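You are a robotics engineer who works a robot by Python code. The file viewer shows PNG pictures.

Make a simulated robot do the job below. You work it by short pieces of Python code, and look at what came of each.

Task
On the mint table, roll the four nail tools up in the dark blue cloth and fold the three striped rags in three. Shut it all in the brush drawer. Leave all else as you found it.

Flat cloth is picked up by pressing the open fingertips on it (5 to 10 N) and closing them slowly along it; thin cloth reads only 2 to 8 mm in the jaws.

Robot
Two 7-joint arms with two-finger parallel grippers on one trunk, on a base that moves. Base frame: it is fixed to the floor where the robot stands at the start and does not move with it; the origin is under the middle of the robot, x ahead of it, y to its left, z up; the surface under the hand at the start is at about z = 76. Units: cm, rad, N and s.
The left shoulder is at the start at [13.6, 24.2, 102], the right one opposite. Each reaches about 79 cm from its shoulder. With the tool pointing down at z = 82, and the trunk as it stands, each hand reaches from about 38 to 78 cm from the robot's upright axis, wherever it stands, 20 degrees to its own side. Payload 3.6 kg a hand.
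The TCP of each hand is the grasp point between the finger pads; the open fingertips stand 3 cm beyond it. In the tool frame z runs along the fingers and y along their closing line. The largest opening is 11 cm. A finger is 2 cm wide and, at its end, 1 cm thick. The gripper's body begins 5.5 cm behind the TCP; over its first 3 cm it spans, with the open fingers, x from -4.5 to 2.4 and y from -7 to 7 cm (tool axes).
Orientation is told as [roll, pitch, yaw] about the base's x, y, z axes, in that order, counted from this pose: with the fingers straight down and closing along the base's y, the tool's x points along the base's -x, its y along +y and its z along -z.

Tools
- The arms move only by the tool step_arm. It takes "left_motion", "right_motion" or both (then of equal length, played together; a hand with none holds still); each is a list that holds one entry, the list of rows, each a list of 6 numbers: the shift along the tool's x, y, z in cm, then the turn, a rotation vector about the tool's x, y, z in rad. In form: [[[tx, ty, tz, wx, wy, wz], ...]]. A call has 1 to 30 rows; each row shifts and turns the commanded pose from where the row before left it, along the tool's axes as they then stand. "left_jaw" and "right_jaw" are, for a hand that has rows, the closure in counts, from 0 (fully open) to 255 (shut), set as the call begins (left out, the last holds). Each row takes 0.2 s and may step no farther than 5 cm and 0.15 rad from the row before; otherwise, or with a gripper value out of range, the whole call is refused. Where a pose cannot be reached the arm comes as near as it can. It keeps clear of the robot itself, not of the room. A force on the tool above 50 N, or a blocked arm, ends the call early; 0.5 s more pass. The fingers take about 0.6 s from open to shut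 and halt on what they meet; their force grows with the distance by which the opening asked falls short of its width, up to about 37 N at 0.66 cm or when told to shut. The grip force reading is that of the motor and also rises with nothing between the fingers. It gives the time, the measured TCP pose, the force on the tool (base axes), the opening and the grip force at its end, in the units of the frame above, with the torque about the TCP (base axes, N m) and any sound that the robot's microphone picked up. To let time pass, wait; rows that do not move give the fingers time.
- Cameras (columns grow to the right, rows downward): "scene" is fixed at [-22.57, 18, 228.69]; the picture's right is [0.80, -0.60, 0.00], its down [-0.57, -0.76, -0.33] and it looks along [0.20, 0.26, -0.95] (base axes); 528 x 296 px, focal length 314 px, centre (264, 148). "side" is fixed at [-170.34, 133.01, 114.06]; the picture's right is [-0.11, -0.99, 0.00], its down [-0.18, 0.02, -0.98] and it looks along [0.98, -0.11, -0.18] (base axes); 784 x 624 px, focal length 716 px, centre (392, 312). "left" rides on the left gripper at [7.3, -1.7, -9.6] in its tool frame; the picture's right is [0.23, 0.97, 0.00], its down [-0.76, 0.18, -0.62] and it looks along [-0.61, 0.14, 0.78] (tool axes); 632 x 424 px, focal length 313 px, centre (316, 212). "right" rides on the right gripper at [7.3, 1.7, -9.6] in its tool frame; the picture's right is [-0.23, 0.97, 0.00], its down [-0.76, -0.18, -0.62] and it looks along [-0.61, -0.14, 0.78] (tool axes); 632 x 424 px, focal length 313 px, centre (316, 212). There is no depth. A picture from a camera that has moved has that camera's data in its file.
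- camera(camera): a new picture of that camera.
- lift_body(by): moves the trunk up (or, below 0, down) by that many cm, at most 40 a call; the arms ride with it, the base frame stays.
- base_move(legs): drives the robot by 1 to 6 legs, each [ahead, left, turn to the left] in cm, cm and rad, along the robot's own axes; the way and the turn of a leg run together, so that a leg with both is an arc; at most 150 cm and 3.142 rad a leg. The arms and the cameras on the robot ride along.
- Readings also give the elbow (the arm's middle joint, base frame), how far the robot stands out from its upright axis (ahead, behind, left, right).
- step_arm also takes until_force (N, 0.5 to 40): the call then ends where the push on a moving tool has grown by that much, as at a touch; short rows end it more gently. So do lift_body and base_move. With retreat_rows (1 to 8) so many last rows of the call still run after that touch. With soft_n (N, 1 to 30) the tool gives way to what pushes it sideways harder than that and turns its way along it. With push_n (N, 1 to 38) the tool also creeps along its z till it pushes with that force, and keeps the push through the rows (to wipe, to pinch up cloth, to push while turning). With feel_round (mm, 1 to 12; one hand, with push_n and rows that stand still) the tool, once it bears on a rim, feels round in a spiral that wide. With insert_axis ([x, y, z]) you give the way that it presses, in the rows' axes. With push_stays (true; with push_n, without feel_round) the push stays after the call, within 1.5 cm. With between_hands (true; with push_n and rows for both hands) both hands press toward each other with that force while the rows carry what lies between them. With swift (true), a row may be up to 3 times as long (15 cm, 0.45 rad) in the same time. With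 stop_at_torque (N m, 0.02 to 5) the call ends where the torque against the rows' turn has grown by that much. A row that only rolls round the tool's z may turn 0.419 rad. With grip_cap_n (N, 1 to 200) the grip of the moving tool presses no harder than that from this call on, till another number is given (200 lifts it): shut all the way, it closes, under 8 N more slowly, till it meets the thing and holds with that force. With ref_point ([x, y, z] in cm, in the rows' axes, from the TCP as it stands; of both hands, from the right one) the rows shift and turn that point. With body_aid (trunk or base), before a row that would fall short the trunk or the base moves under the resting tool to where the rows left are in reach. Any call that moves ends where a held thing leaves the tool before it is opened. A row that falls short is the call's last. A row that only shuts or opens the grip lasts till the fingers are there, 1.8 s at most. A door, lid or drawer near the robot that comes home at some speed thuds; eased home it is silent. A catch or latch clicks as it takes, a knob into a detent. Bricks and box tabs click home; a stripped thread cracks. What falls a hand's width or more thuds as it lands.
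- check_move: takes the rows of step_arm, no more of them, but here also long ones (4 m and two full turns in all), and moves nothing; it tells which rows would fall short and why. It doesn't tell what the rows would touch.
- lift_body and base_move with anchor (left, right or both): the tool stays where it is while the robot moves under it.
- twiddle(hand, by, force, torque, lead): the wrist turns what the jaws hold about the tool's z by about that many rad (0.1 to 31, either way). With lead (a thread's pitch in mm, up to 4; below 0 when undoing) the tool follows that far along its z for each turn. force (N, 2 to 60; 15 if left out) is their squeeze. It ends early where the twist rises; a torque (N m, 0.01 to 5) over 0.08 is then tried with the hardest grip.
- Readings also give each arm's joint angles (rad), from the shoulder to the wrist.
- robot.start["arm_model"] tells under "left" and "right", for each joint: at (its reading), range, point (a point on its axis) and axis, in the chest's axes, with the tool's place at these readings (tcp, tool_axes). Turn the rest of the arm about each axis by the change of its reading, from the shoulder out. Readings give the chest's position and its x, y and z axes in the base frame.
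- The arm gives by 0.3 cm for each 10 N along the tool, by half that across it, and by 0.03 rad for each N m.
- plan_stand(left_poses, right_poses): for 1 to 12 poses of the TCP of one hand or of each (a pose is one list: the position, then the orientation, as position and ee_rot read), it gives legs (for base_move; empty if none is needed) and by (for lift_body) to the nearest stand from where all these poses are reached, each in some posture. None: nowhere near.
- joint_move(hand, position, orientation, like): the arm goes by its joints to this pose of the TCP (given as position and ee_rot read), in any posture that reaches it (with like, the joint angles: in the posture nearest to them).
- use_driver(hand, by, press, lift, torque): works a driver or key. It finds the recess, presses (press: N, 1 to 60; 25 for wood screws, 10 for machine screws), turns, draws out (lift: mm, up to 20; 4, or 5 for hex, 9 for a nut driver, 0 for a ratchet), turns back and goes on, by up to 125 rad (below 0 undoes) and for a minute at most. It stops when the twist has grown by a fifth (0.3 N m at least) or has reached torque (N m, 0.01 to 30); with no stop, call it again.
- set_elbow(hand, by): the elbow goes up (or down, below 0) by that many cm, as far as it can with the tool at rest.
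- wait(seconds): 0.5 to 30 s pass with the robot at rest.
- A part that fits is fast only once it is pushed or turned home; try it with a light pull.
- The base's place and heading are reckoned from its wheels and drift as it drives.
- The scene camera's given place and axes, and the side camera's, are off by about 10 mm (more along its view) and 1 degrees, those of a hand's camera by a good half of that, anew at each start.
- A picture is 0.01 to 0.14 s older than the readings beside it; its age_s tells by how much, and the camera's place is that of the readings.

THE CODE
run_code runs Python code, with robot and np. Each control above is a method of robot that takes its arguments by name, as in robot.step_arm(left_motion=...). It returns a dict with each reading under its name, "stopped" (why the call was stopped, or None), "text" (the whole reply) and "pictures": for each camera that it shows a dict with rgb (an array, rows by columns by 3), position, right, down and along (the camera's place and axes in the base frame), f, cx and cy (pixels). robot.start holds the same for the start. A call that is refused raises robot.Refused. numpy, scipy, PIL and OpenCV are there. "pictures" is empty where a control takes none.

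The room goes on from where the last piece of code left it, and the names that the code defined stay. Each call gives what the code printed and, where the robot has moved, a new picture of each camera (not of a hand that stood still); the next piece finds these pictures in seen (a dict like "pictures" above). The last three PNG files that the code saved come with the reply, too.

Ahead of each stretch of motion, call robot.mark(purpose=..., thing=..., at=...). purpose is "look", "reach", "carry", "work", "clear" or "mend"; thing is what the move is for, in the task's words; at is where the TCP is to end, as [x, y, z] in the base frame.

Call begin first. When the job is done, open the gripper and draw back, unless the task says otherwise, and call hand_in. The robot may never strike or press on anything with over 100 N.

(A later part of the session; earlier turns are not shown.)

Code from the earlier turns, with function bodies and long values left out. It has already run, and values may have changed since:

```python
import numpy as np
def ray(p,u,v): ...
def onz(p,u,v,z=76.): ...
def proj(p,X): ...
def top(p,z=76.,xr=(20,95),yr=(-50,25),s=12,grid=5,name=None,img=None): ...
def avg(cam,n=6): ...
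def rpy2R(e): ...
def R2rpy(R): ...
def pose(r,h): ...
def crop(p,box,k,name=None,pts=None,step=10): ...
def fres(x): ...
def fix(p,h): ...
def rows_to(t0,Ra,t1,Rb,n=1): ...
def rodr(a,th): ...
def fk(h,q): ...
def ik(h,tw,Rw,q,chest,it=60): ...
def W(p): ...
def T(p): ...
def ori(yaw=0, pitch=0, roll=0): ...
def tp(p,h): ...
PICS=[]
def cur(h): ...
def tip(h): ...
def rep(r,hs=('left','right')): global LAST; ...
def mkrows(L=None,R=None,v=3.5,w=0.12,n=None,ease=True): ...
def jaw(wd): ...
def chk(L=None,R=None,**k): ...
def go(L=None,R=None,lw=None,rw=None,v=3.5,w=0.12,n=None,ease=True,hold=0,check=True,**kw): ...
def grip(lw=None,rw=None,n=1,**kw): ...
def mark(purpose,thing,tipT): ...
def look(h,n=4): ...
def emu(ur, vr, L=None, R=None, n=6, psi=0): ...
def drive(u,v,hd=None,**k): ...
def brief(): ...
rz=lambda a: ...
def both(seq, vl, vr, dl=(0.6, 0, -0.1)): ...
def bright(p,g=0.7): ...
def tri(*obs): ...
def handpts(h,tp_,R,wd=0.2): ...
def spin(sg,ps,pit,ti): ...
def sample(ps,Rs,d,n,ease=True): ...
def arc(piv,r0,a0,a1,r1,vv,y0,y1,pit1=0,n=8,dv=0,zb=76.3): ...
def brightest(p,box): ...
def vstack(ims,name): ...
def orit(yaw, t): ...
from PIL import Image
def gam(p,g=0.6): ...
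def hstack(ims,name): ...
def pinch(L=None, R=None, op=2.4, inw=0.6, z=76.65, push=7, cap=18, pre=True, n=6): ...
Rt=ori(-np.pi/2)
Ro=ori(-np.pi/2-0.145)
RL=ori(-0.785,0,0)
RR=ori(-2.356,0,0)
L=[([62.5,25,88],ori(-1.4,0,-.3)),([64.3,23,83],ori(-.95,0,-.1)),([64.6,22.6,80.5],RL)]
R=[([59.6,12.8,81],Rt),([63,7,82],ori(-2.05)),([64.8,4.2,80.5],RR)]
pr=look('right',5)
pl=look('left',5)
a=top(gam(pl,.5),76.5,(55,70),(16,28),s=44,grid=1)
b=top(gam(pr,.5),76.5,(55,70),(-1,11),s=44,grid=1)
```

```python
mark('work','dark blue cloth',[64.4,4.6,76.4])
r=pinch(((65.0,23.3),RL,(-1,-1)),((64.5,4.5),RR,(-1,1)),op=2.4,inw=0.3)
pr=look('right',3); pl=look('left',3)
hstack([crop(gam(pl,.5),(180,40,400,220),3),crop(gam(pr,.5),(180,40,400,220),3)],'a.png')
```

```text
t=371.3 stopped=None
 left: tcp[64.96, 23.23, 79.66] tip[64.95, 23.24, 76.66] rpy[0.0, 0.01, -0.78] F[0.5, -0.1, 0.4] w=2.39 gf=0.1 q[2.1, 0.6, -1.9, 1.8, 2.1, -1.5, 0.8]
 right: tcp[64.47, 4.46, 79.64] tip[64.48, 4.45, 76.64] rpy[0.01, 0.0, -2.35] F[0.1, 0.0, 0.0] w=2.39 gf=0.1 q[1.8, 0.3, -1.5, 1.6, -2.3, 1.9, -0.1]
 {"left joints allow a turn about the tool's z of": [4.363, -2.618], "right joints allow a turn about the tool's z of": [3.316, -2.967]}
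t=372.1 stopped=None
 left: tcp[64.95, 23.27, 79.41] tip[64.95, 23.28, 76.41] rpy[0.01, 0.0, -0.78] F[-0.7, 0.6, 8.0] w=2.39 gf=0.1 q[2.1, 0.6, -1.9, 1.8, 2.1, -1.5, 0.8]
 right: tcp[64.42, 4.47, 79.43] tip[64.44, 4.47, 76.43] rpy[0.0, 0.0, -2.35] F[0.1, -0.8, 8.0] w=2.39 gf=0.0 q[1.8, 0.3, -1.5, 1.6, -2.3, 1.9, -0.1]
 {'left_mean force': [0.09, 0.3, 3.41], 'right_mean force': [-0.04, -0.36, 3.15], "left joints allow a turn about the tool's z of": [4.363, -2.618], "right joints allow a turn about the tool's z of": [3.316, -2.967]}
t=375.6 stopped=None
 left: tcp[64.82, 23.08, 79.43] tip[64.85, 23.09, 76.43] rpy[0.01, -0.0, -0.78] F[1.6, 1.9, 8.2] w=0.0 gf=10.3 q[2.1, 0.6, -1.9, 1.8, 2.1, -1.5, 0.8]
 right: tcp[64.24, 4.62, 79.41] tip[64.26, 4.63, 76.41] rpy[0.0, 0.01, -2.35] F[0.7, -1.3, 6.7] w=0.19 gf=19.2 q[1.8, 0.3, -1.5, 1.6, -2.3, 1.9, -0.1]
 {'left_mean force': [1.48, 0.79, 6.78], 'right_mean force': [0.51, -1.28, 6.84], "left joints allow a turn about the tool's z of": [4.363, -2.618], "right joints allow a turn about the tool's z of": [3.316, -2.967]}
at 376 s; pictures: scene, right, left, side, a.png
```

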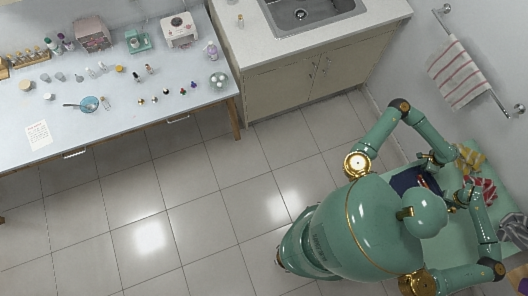

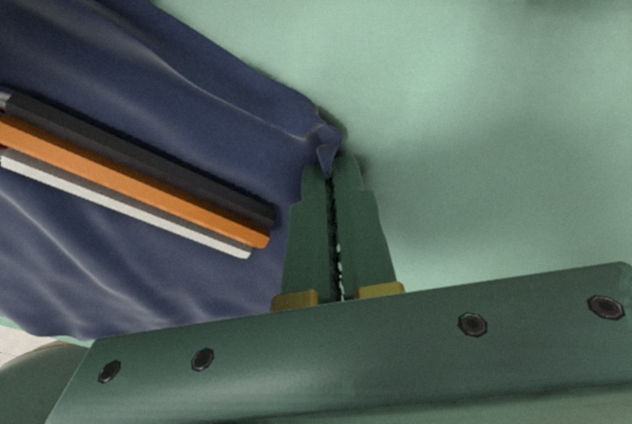

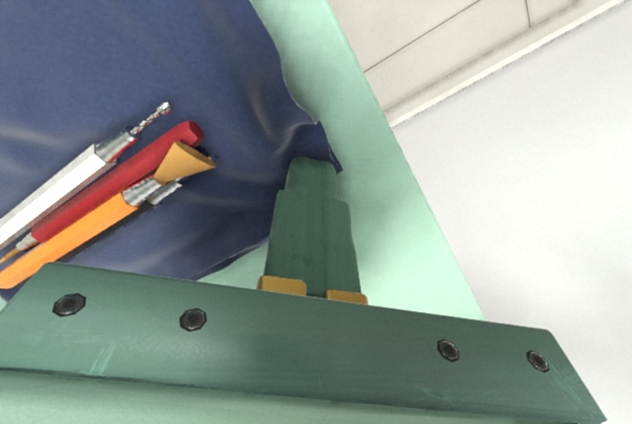

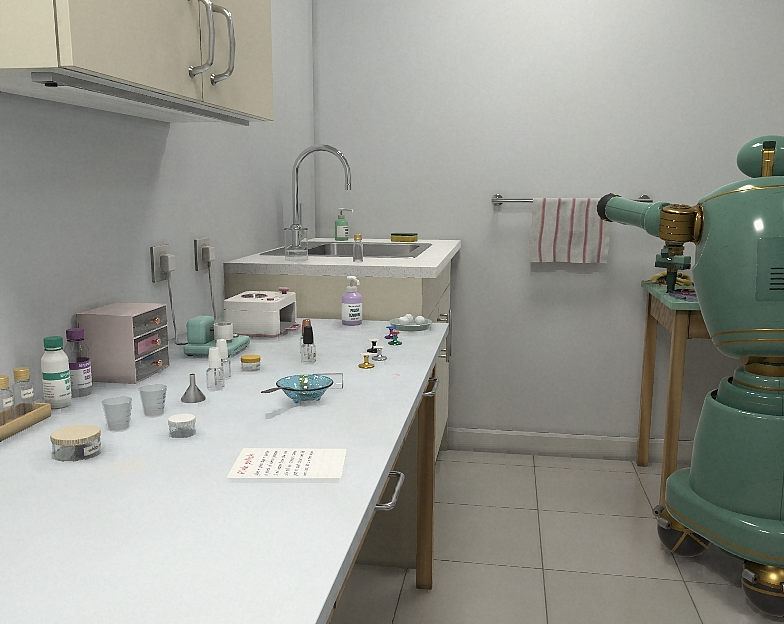

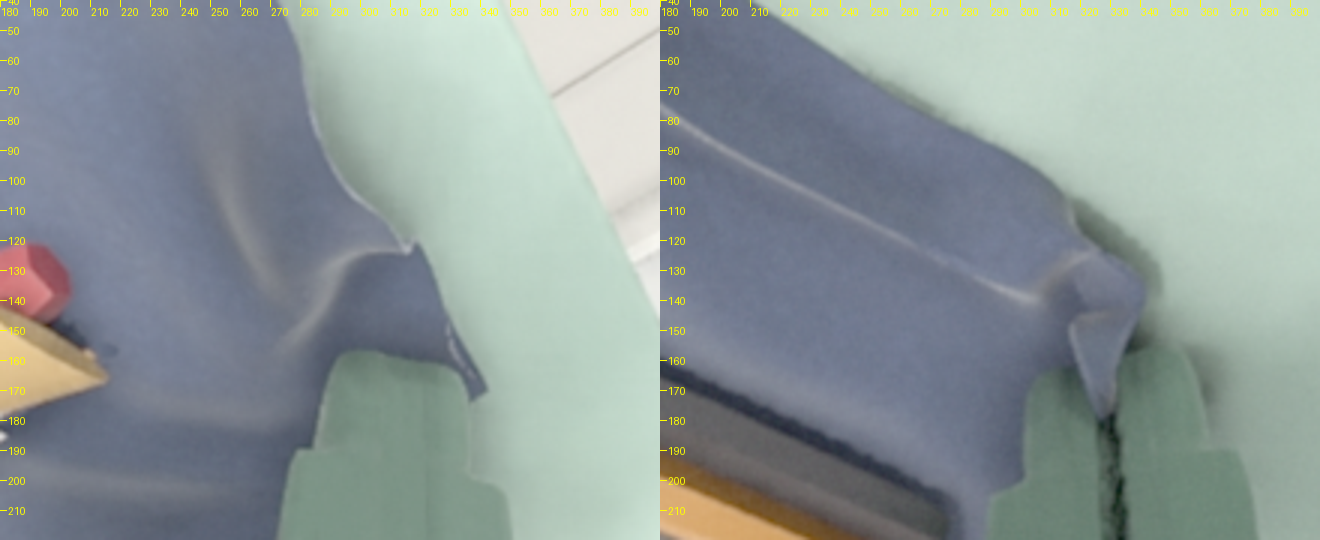

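```python
mark('mend','dark blue cloth',[65,23.2,79])
r=go(L=[([64.85,23.1,77.6],RL)],v=1.5)
r=go(L=[([64.9,23.2,79.3],RL)],lw=3.0,n=3)
pl=look('left',6)
a=top(gam(pl,.5),76.5,(57,70),(17,28),s=50,grid=1)
hstack([a,crop(gam(pl,.5),(240,70,390,220),4)],'a.png')
```

```text
t=377.0 stopped=None
 left: tcp[64.79, 23.12, 80.29] tip[64.77, 23.12, 77.29] rpy[-0.01, 0.0, -0.79] F[0.1, 0.2, 0.1] w=0.0 gf=9.6 q[2.1, 0.6, -1.9, 1.8, 2.1, -1.6, 0.8]
 {"left joints allow a turn about the tool's z of": [4.363, -2.618]}
t=377.9 stopped=None
 left: tcp[64.9, 23.18, 82.27] tip[64.88, 23.17, 79.27] rpy[-0.0, 0.0, -0.79] F[0.1, -0.1, -0.3] w=3.01 gf=0.0 q[2.1, 0.6, -1.9, 1.8, 2.2, -1.6, 0.8]
 {"left joints allow a turn about the tool's z of": [4.538, -2.618]}
at 378 s; pictures: scene, left, side, a.png
```

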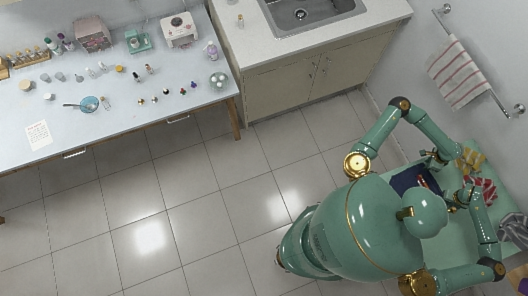

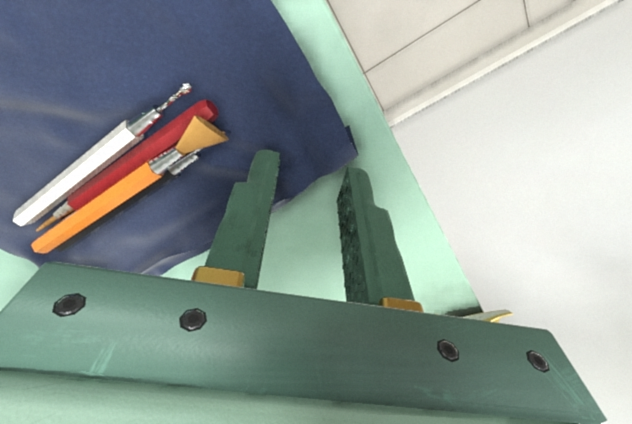

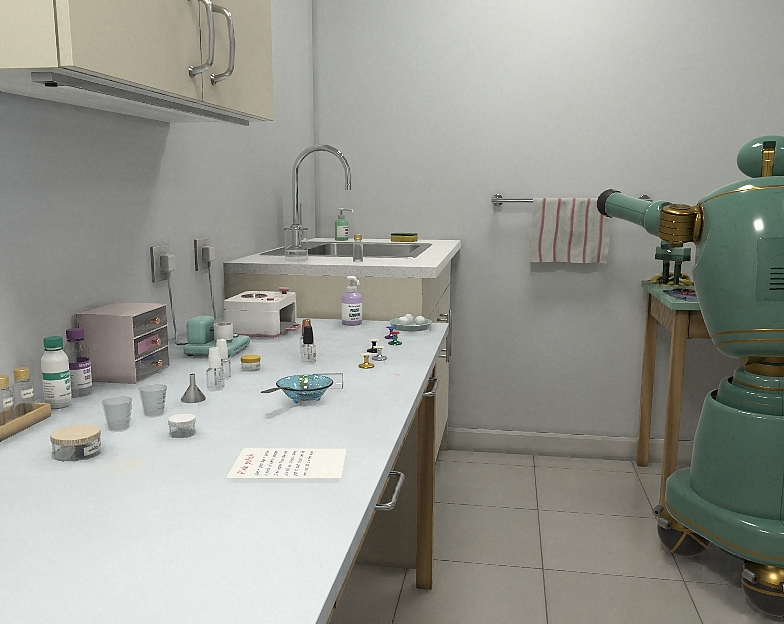

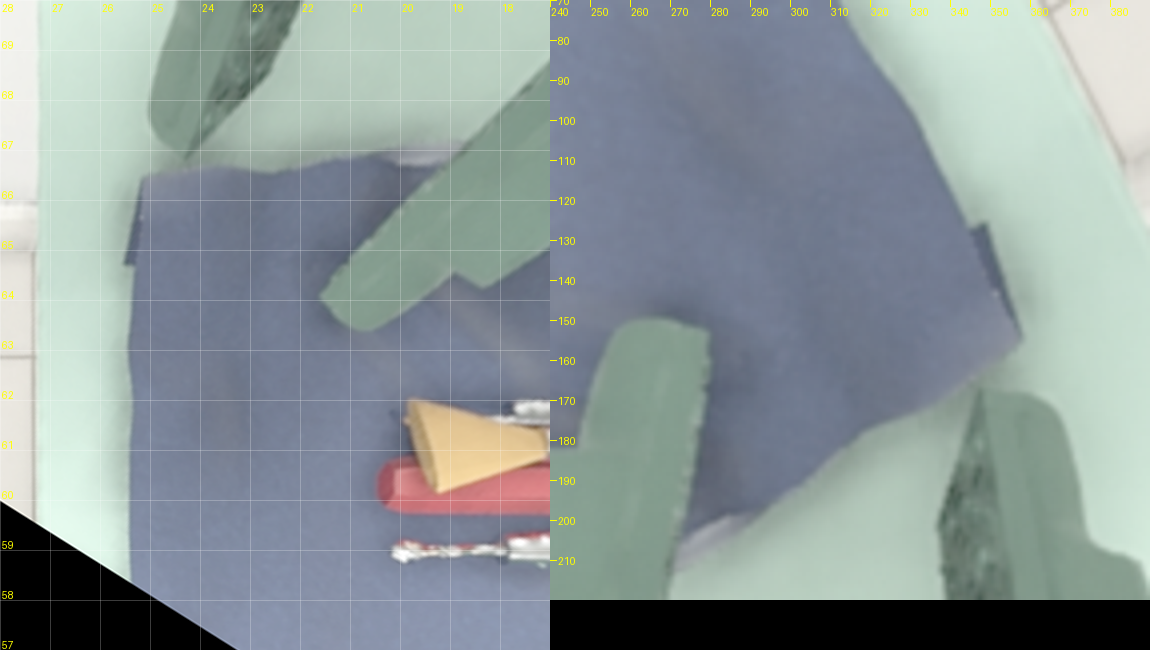

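```python
mark('mend','dark blue cloth',[64.4,23.0,76.4])
r=pinch(((65.25,23.85),RL,(-1,-1)),None,op=3.9,inw=1.1,pre=False)
pl=look('left',3)
crop(gam(pl,.5),(180,40,400,220),3,'a.png')
```

```text
t=378.9 stopped=None
 left: tcp[65.28, 23.85, 79.6] tip[65.29, 23.83, 76.6] rpy[-0.0, -0.01, -0.79] F[0.2, -0.0, -0.1] w=3.91 gf=0.1 q[2.1, 0.6, -1.9, 1.8, 2.1, -1.5, 0.8]
 {"left joints allow a turn about the tool's z of": [4.363, -2.618]}
t=380.1 stopped=None
 left: tcp[65.34, 23.86, 79.33] tip[65.35, 23.84, 76.33] rpy[-0.0, -0.01, -0.79] F[-0.9, 1.1, 8.9] w=3.91 gf=0.1 q[2.1, 0.6, -1.9, 1.8, 2.1, -1.5, 0.8]
 {'left_mean force': [0.32, 0.32, 3.12], 'right_mean force': [0.14, -1.21, 7.39], "left joints allow a turn about the tool's z of": [4.014, -2.618]}
t=382.8 stopped=None
 left: tcp[64.57, 23.03, 79.34] tip[64.57, 23.02, 76.34] rpy[0.0, -0.0, -0.78] F[-1.3, 0.7, 5.3] w=0.28 gf=18.6 q[2.1, 0.6, -1.9, 1.8, 2.1, -1.5, 0.8]
 {'left_mean force': [-0.29, -0.03, 6.83], 'right_mean force': [0.6, -0.73, 7.24], "left joints allow a turn about the tool's z of": [4.363, -2.443]}
at 384 s; pictures: scene, left, side, a.png
```

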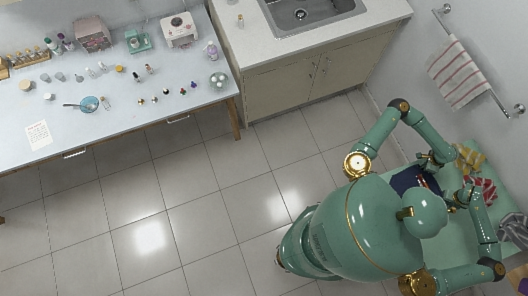

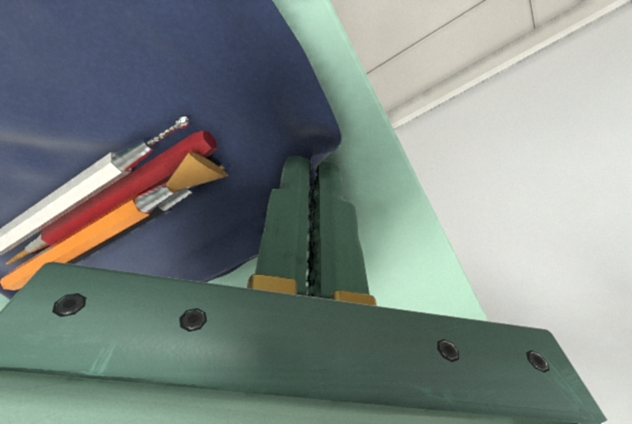

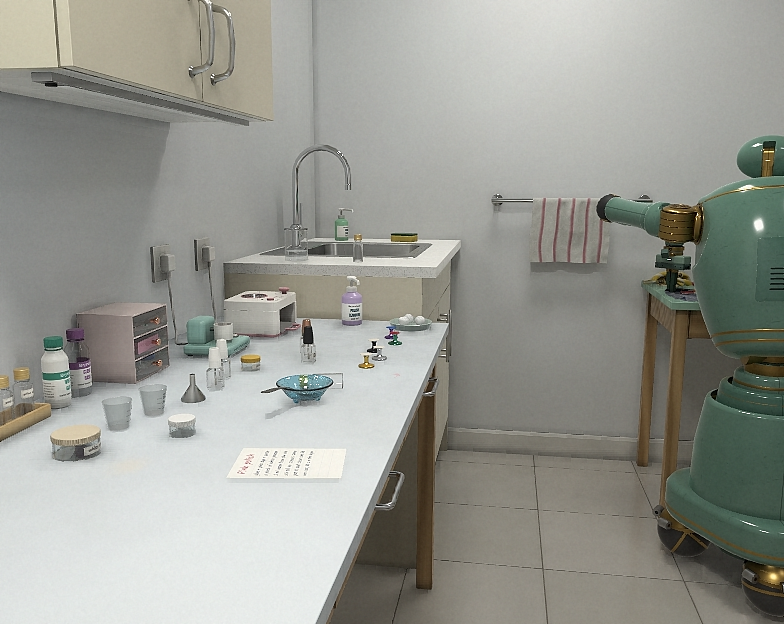

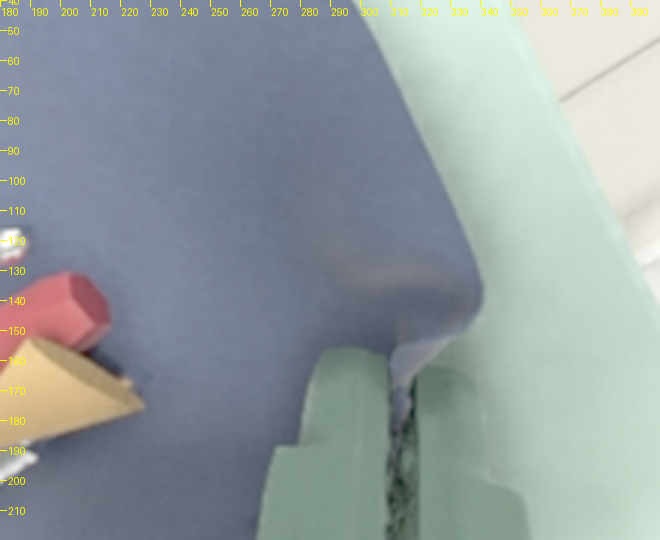

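```python
mark('work','dark blue cloth',[55.8,4.1,78.2])
wp=[(63.5,77.8,.12),(62.0,79.1,.35),(59.9,79.7,.6),(57.7,79.5,.85),(55.8,78.3,1)]
L=[([u+.4,22.95,z],ori(-.785-1.75*k)) for u,z,k in wp]
R=[([u,4.63-.5*min(1,2*k),z],ori(-2.356+1.75*k)) for u,z,k in wp]
r=go(L,R,v=1.0,w=0.125)
pr=look('right',4); pl=look('left',4)
vstack([Image.fromarray(gam(pl,.5)['rgb']),Image.fromarray(gam(pr,.5)['rgb'])],'a.png')
```

```text
t=389.2 stopped=None
 left: tcp[56.2, 22.91, 80.98] tip[56.18, 22.91, 77.98] rpy[-0.0, -0.0, -2.54] F[0.1, -3.5, 0.4] w=0.28 gf=18.8 q[1.9, 0.7, -1.7, 2.1, 2.1, -1.8, -0.6]
 right: tcp[55.74, 4.24, 81.05] tip[55.73, 4.23, 78.05] rpy[-0.01, 0.0, -0.6] F[0.1, 3.4, 0.4] w=0.22 gf=19.9 q[2.0, 0.3, -1.7, 1.9, -2.1, 1.7, -1.5]
 {"left joints allow a turn about the tool's z of": [2.967, -4.014], "right joints allow a turn about the tool's z of": [4.887, -1.571]}
at 389 s; pictures: scene, right, left, side, a.png
```

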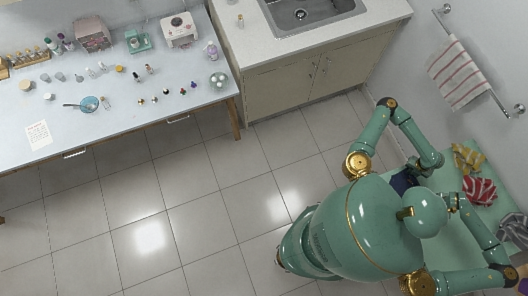

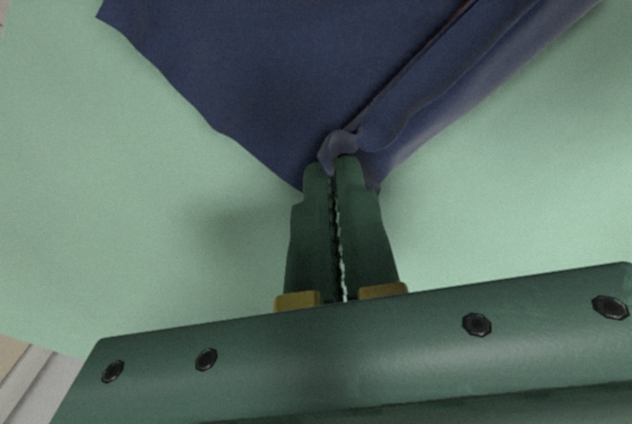

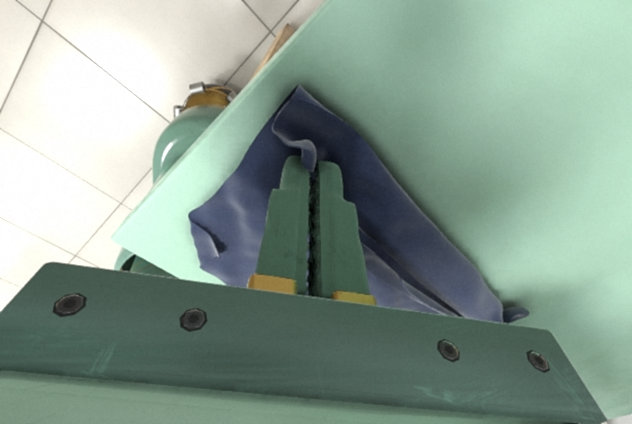

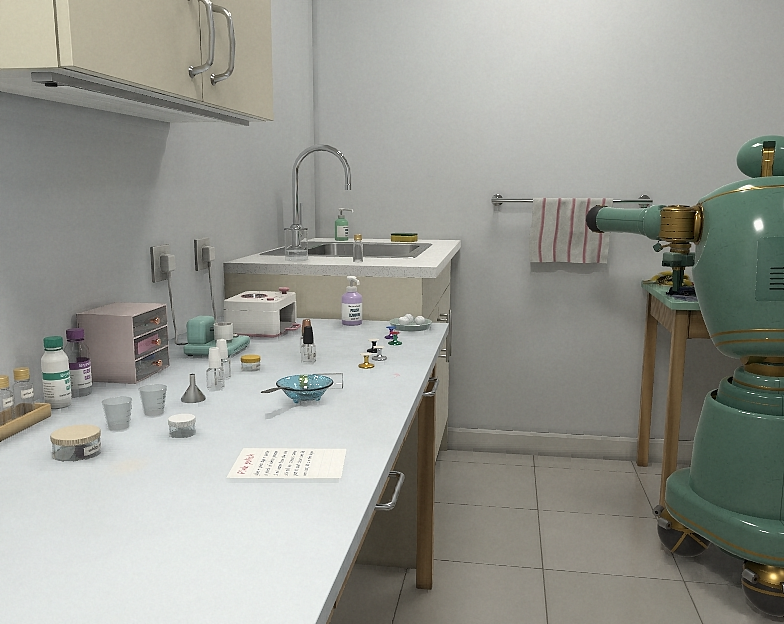

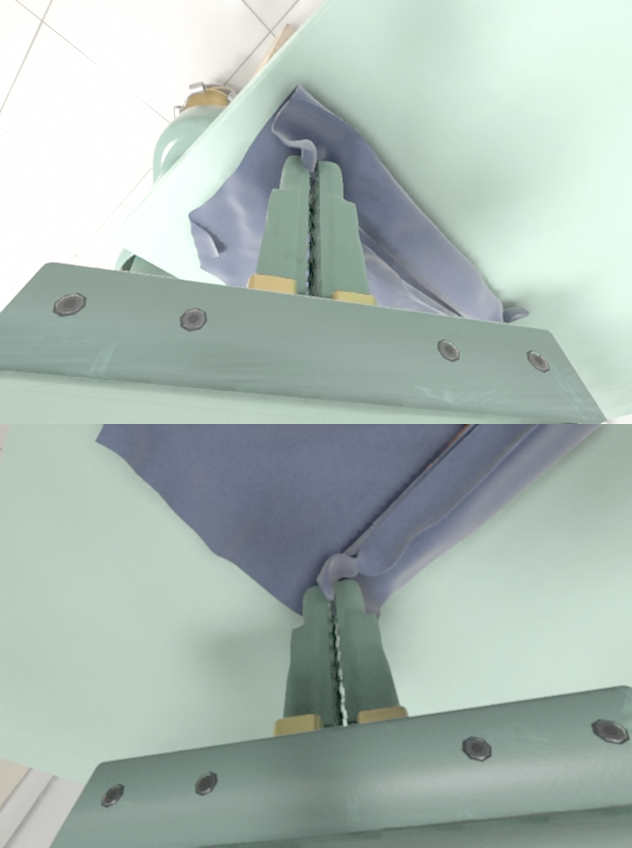

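```python
a=top(gam(pl,.5),77,(42,66),(10,28),s=30,grid=2); b=top(gam(pr,.5),77,(42,66),(-1,17),s=30,grid=2)
hstack([a,b],'t.png')
crop(gam(pr,.5),(300,0,620,210),3,'a.png')
```

```text
at 389 s; pictures: t.png, a.png
```

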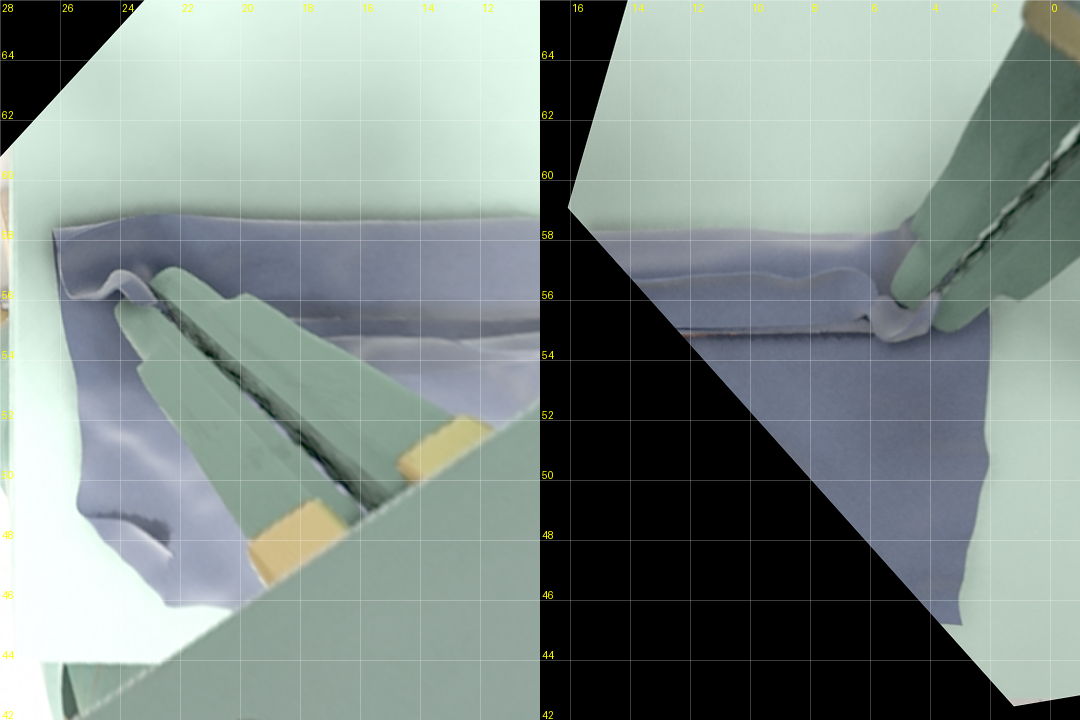

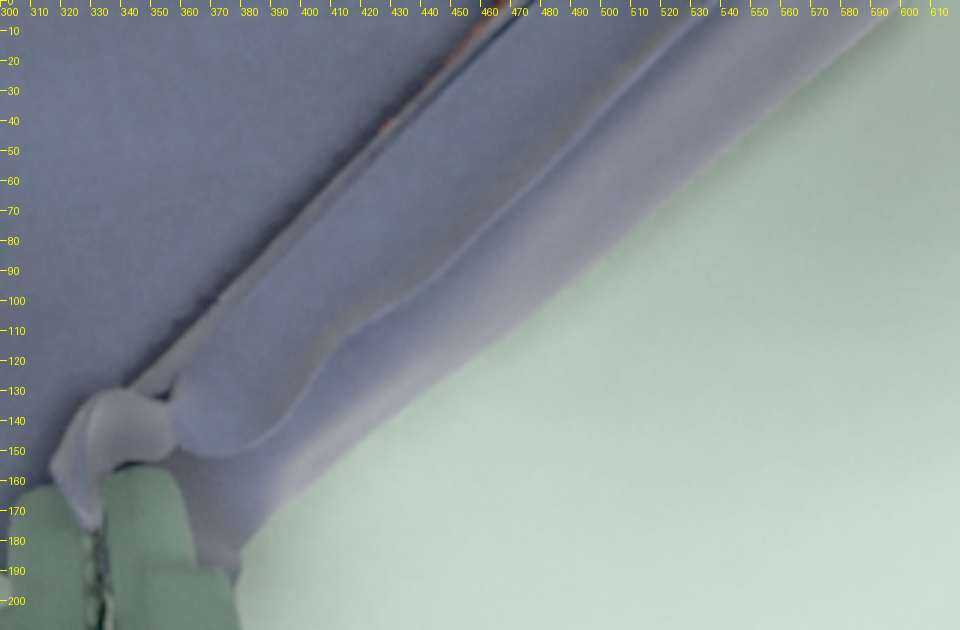

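```python
r=go([([54.8,22.8,77.5],None)],[([54.4,4.25,77.5],None)],v=0.8)
r=grip(lw=1.6,rw=1.6,n=2)
mark('reach','dark blue cloth',[46.8,3.6,80.3])
RL=ori(-2.356); RR=ori(-.785)
L=[([54.6,23.3,80.5],None),([50,23.3,81.5],RL),([47.5,22.8,80.3],RL)]
R=[([54.2,3.7,80.5],None),([50,3.6,81.5],RR),([46.8,3.8,80.3],RR)]
r=go(L,R,lw=2.4,rw=2.4,v=2.2)
pr=look('right',4); pl=look('left',4)
a=top(gam(pl,.5),76.5,(42,62),(13,28),s=36,grid=1); b=top(gam(pr,.5),76.5,(42,62),(-2,13),s=36,grid=1)
hstack([a,b],'t.png')
```

```text
t=390.2 stopped=None
 left: tcp[54.85, 22.89, 80.52] tip[54.84, 22.89, 77.52] rpy[-0.0, -0.0, -2.54] F[0.4, -3.6, -0.1] w=0.28 gf=19.0 q[1.9, 0.8, -1.7, 2.2, 2.1, -1.8, -0.5]
 right: tcp[54.46, 4.23, 80.5] tip[54.45, 4.21, 77.5] rpy[-0.0, -0.0, -0.6] F[0.0, 3.3, 0.3] w=0.22 gf=19.5 q[2.0, 0.3, -1.7, 2.0, -2.1, 1.7, -1.4]
 {"left joints allow a turn about the tool's z of": [2.967, -4.014], "right joints allow a turn about the tool's z of": [4.887, -1.571]}
t=396.0 stopped=None
 left: tcp[54.81, 22.93, 80.57] tip[54.8, 22.93, 77.57] rpy[-0.0, -0.0, -2.54] F[0.4, 0.1, 0.0] w=1.58 gf=0.0 q[1.9, 0.8, -1.7, 2.2, 2.1, -1.8, -0.5]
 right: tcp[54.46, 4.14, 80.47] tip[54.45, 4.12, 77.47] rpy[-0.01, 0.0, -0.6] F[0.1, 0.2, 0.2] w=1.61 gf=0.0 q[2.0, 0.3, -1.7, 2.0, -2.1, 1.7, -1.4]
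 {'left_mean force': [0.43, -0.13, -0.11], 'right_mean force': [0.08, 0.16, 0.12], "left joints allow a turn about the tool's z of": [2.967, -4.014], "right joints allow a turn about the tool's z of": [4.887, -1.571]}
t=397.9 stopped=None
 left: tcp[47.44, 22.69, 83.31] tip[47.45, 22.7, 80.31] rpy[0.0, 0.01, -2.35] F[0.4, 0.3, 0.4] w=2.39 gf=0.0 q[2.0, 0.8, -1.7, 2.5, 2.1, -1.8, -0.1]
 right: tcp[46.77, 3.88, 83.35] tip[46.77, 3.87, 80.35] rpy[-0.0, -0.0, -0.79] F[0.1, 0.2, 0.2] w=2.42 gf=0.0 q[2.0, 0.3, -1.6, 2.3, -2.1, 1.8, -1.0]
 {"left joints allow a turn about the tool's z of": [3.491, -3.665], "right joints allow a turn about the tool's z of": [4.538, -2.094]}
at 398 s; pictures: scene, right, left, side, t.png
```

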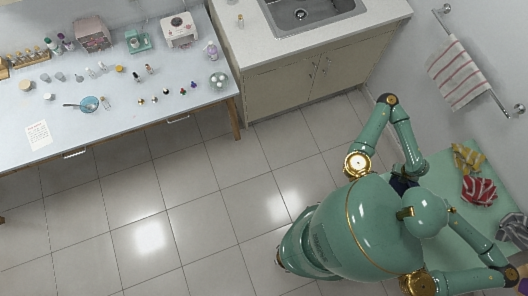

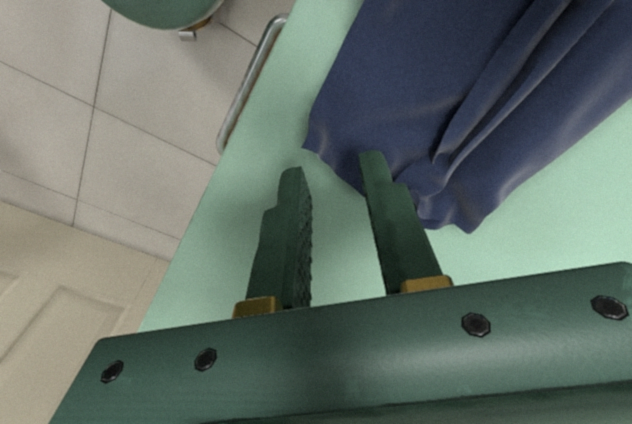

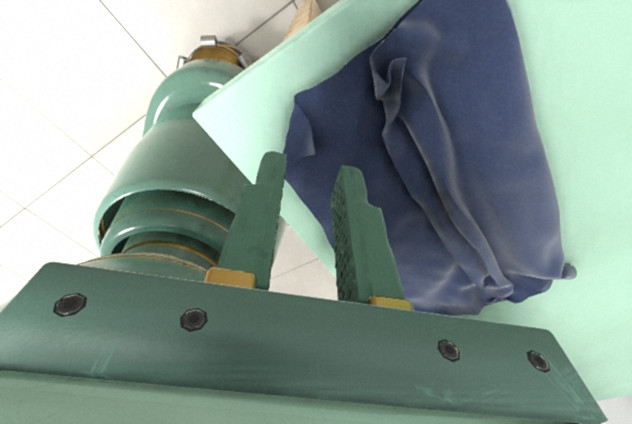

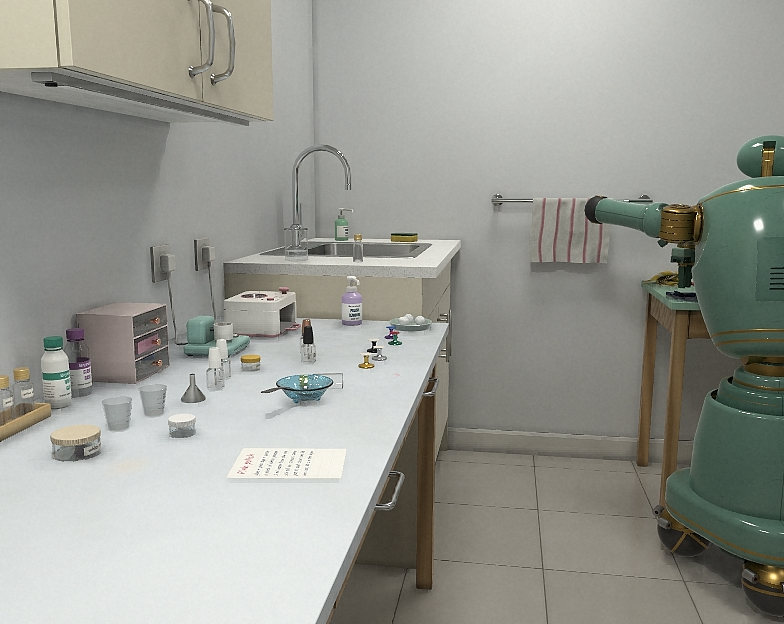

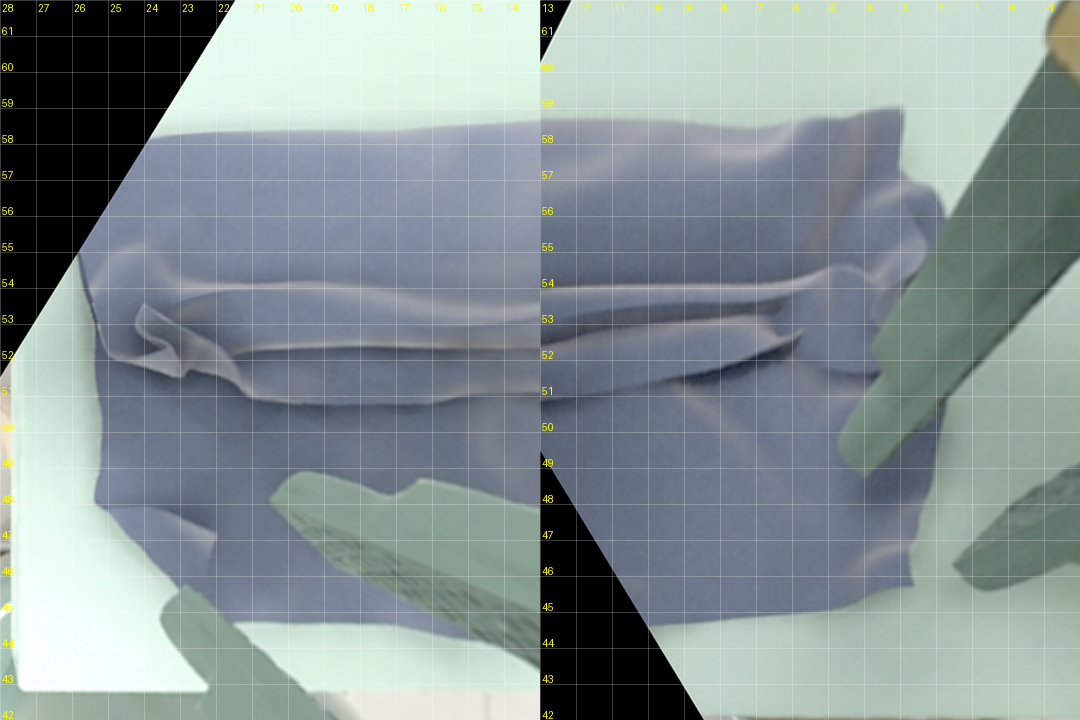

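```python
lp=[p for h,p in PICS if h=='left']
print([p['position'].round(1) for p in lp[-6:]])
crop(gam(pl,.5),(260,70,350,190),8,'a.png',step=5)
crop(gam(lp[-2],.5),(180,195,240,275),8,'b.png',step=5)
```

```text
[array([58., 27., 93.]), array([58.1, 27.4, 88.9]), array([58.4, 27.6, 91.8]), array([58. , 27.4, 88.8]), array([61.6, 28.7, 90.4]), array([51.6, 29.3, 92.8])]
at 398 s; pictures: a.png, b.png
```

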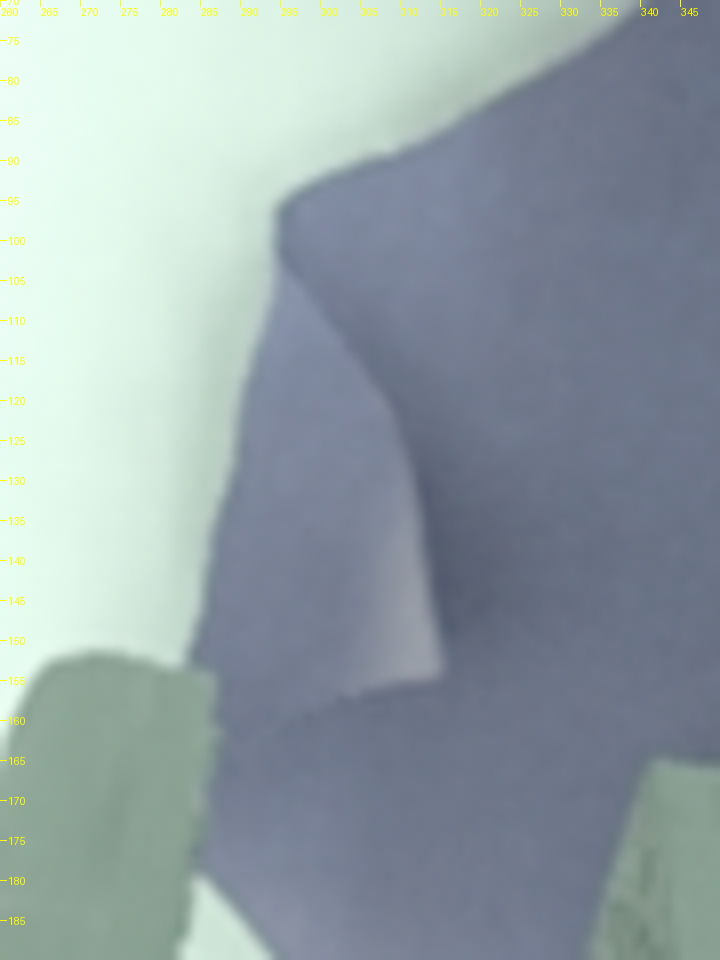

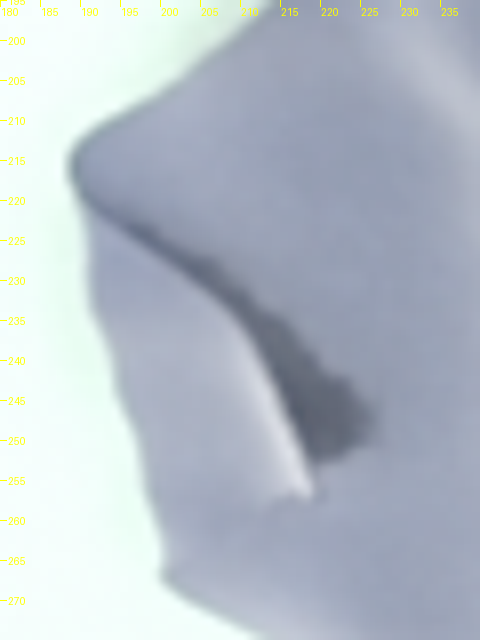

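```python
pw=[p for p in lp if abs(p['position'][2]-pl['position'][2])>3 and p['position'][1]>30]
print([p['position'].round(1) for p in pw[-3:]])
print(tri((pl,315.3,154.5),(lp[-2],218.8,257)))
print(tri((pl,315.3,154.5),(lp[-2],218.8,257),(pw[-1],131.3,14)))
print(tri((pl,294.7,96),(lp[-2],188.8,215)))
```

```text
[array([ 60.4,  37.8, 100.5]), array([ 60.4,  37.9, 100.5]), array([ 60.4,  37.9, 100.5])]
(array([47.22, 22.1 , 76.76]), [0.03, 0.03])
(array([47.56, 22.12, 77.27]), [0.27, 0.24, 0.43])
(array([47.86, 25.13, 75.76]), [0.04, 0.04])
at 398 s; pictures: none, as the robot has not moved
```

```python
mark('work','dark blue cloth',[47.3,4.4,76.4])
r=go([([47.2,22.9,78],RL),([47.2,22.9,76.62],RL)],[([47.2,4.3,78],RR),([47.2,4.3,76.65],RR)],lw=3.5,rw=2.4,v=2)
r=go(L=[([46.5,23.6,76.62],RL)],n=5,ease=False,hold=3,lw=0,grip_cap_n=18,check=False)
r=grip(rw=2.4,n=3,push_n=7)
r=go(R=[(tip('right')+[.1,.1,0],None)],n=5,ease=False,hold=3,rw=0,push_n=7,grip_cap_n=18,check=False)
pr=look('right',3); pl=look('left',3)
hstack([crop(gam(pl,.5),(220,40,440,220),3),crop(gam(pr,.5),(220,40,440,220),3)],'a.png')
```

```text
t=398.8 stopped=None
 left: tcp[47.16, 22.98, 79.52] tip[47.16, 22.98, 76.52] rpy[0.0, 0.0, -2.36] F[-0.1, 0.4, -0.2] w=3.47 gf=0.0 q[1.9, 0.8, -1.8, 2.5, 2.0, -1.7, -0.1]
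 right: tcp[47.18, 4.35, 79.61] tip[47.18, 4.34, 76.61] rpy[-0.0, -0.0, -0.79] F[-0.3, 0.2, 0.4] w=2.42 gf=0.1 q[1.9, 0.3, -1.7, 2.2, -2.2, 1.8, -1.0]
 {"left joints allow a turn about the tool's z of": [3.491, -3.316], "right joints allow a turn about the tool's z of": [4.538, -2.094]}
t=401.3 stopped=None
 left: tcp[46.51, 23.61, 79.65] tip[46.49, 23.61, 76.65] rpy[-0.0, -0.0, -2.35] F[0.2, 0.1, -0.4] w=0.15 gf=19.3 q[1.9, 0.8, -1.8, 2.5, 2.0, -1.7, -0.1]
 {'left_mean force': [0.35, 0.05, -0.14], 'right_mean force': [0.06, 0.12, 0.35], "left joints allow a turn about the tool's z of": [3.491, -3.316]}
t=402.1 stopped=None
 right: tcp[47.22, 4.31, 79.35] tip[47.22, 4.31, 76.35] rpy[0.0, -0.0, -0.79] F[0.8, -0.9, 7.9] w=2.42 gf=0.1 q[1.9, 0.3, -1.7, 2.2, -2.2, 1.8, -1.0]
 {'left_mean force': [0.23, -0.01, -0.19], 'right_mean force': [0.25, -0.21, 2.72], "right joints allow a turn about the tool's z of": [4.538, -2.094]}
t=404.9 stopped=None
 right: tcp[47.28, 4.36, 79.31] tip[47.28, 4.35, 76.31] rpy[-0.0, 0.0, -0.79] F[-0.6, -0.6, 7.3] w=0.15 gf=19.0 q[1.9, 0.3, -1.7, 2.2, -2.2, 1.8, -1.0]
 {'left_mean force': [0.1, 0.0, -0.16], 'right_mean force': [-0.66, -0.36, 7.22], "right joints allow a turn about the tool's z of": [4.538, -2.094]}
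at 405 s; pictures: scene, right, left, side, a.png
```

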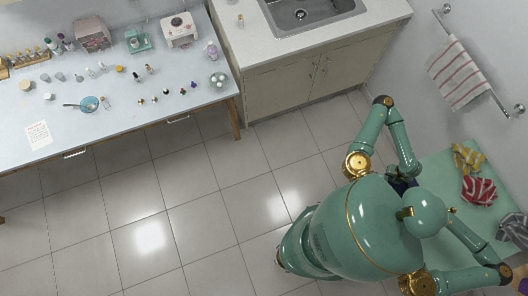

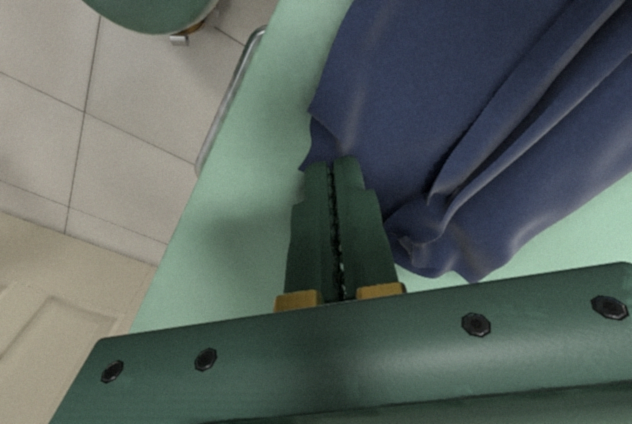

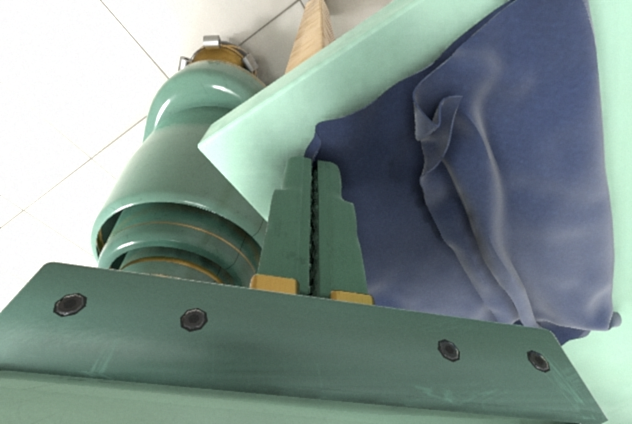

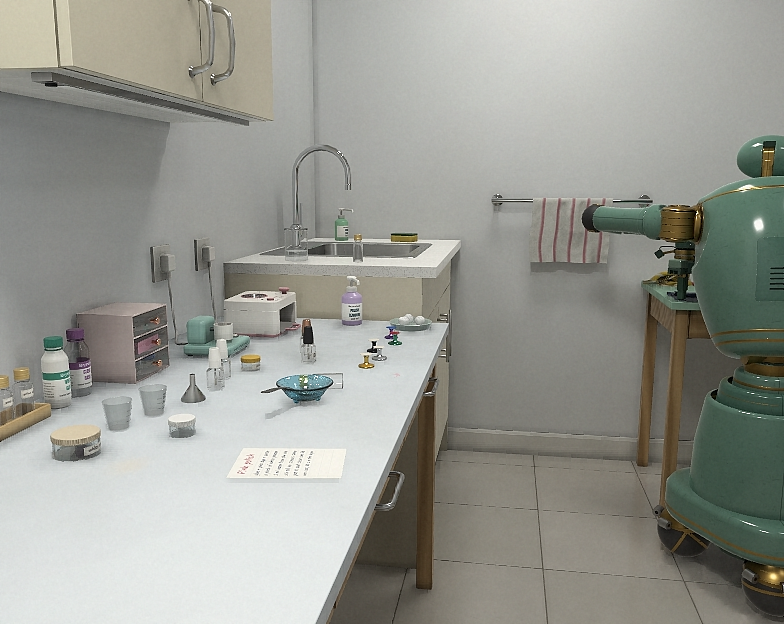

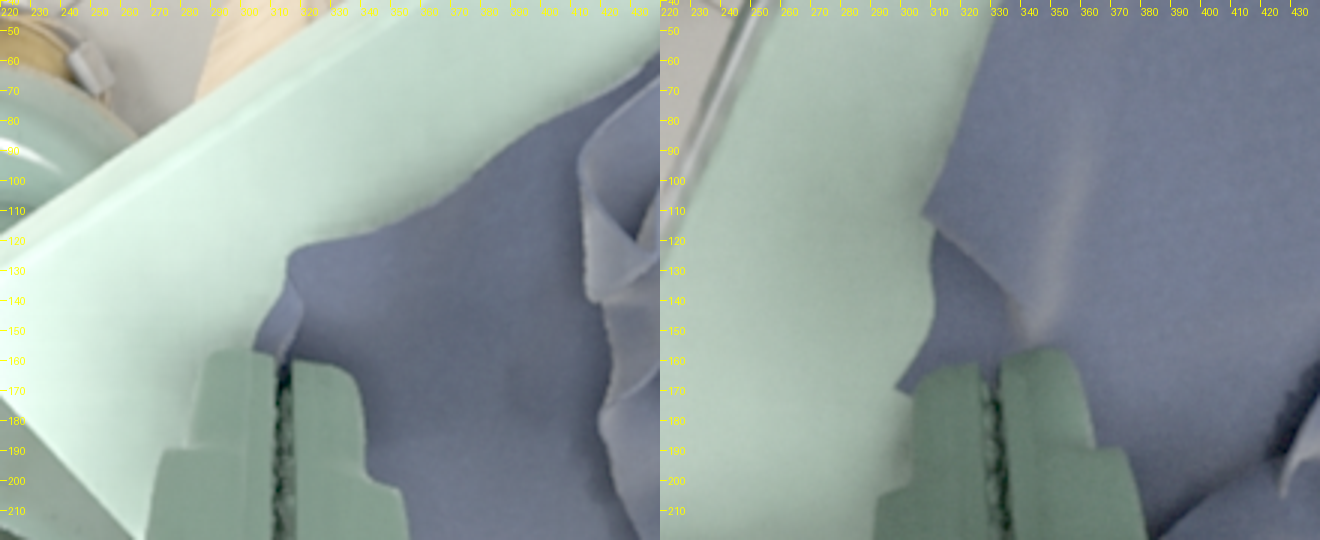

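```python
mark('work','dark blue cloth',[60.3,4.2,77.5])
wp=[(48.3,79,.12),(50.8,81.5,.32),(54,82.4,.52),(57.4,81.3,.74),(59.7,79.2,.92),(60.4,77.6,1)]
L=[([u-.6+1.5*k,23.6,z+.5*np.sin(np.pi*k)],ori(-2.356+1.75*k)) for u,z,k in wp]
R=[([u,4.25,z],ori(-.785-1.75*k)) for u,z,k in wp]
r=go(L,R,v=1.4,w=0.12)
pr=look('right',4); pl=look('left',4)
vstack([Image.fromarray(gam(pl,.5)['rgb']),Image.fromarray(gam(pr,.5)['rgb'])],'a.png')
a=top(gam(pl,.5),77,(48,68),(10,28),s=30,grid=2); b=top(gam(pr,.5),77,(48,68),(-1,17),s=30,grid=2)
hstack([a,b],'t.png')
```

```text
t=408.8 stopped=None
 left: tcp[61.33, 23.46, 80.66] tip[61.34, 23.46, 77.66] rpy[0.0, -0.0, -0.62] F[0.0, 0.2, 0.2] w=0.15 gf=19.2 q[2.1, 0.7, -2.0, 1.9, 2.1, -1.5, 1.1]
 right: tcp[60.49, 4.29, 80.41] tip[60.48, 4.29, 77.41] rpy[-0.0, 0.0, -2.54] F[-0.1, 0.4, 0.0] w=0.15 gf=18.9 q[1.8, 0.3, -1.5, 1.8, -2.3, 2.0, 0.2]
 {"left joints allow a turn about the tool's z of": [4.712, -2.269], "right joints allow a turn about the tool's z of": [3.142, -3.316]}
at 409 s; pictures: scene, right, left, side, a.png, t.png
```

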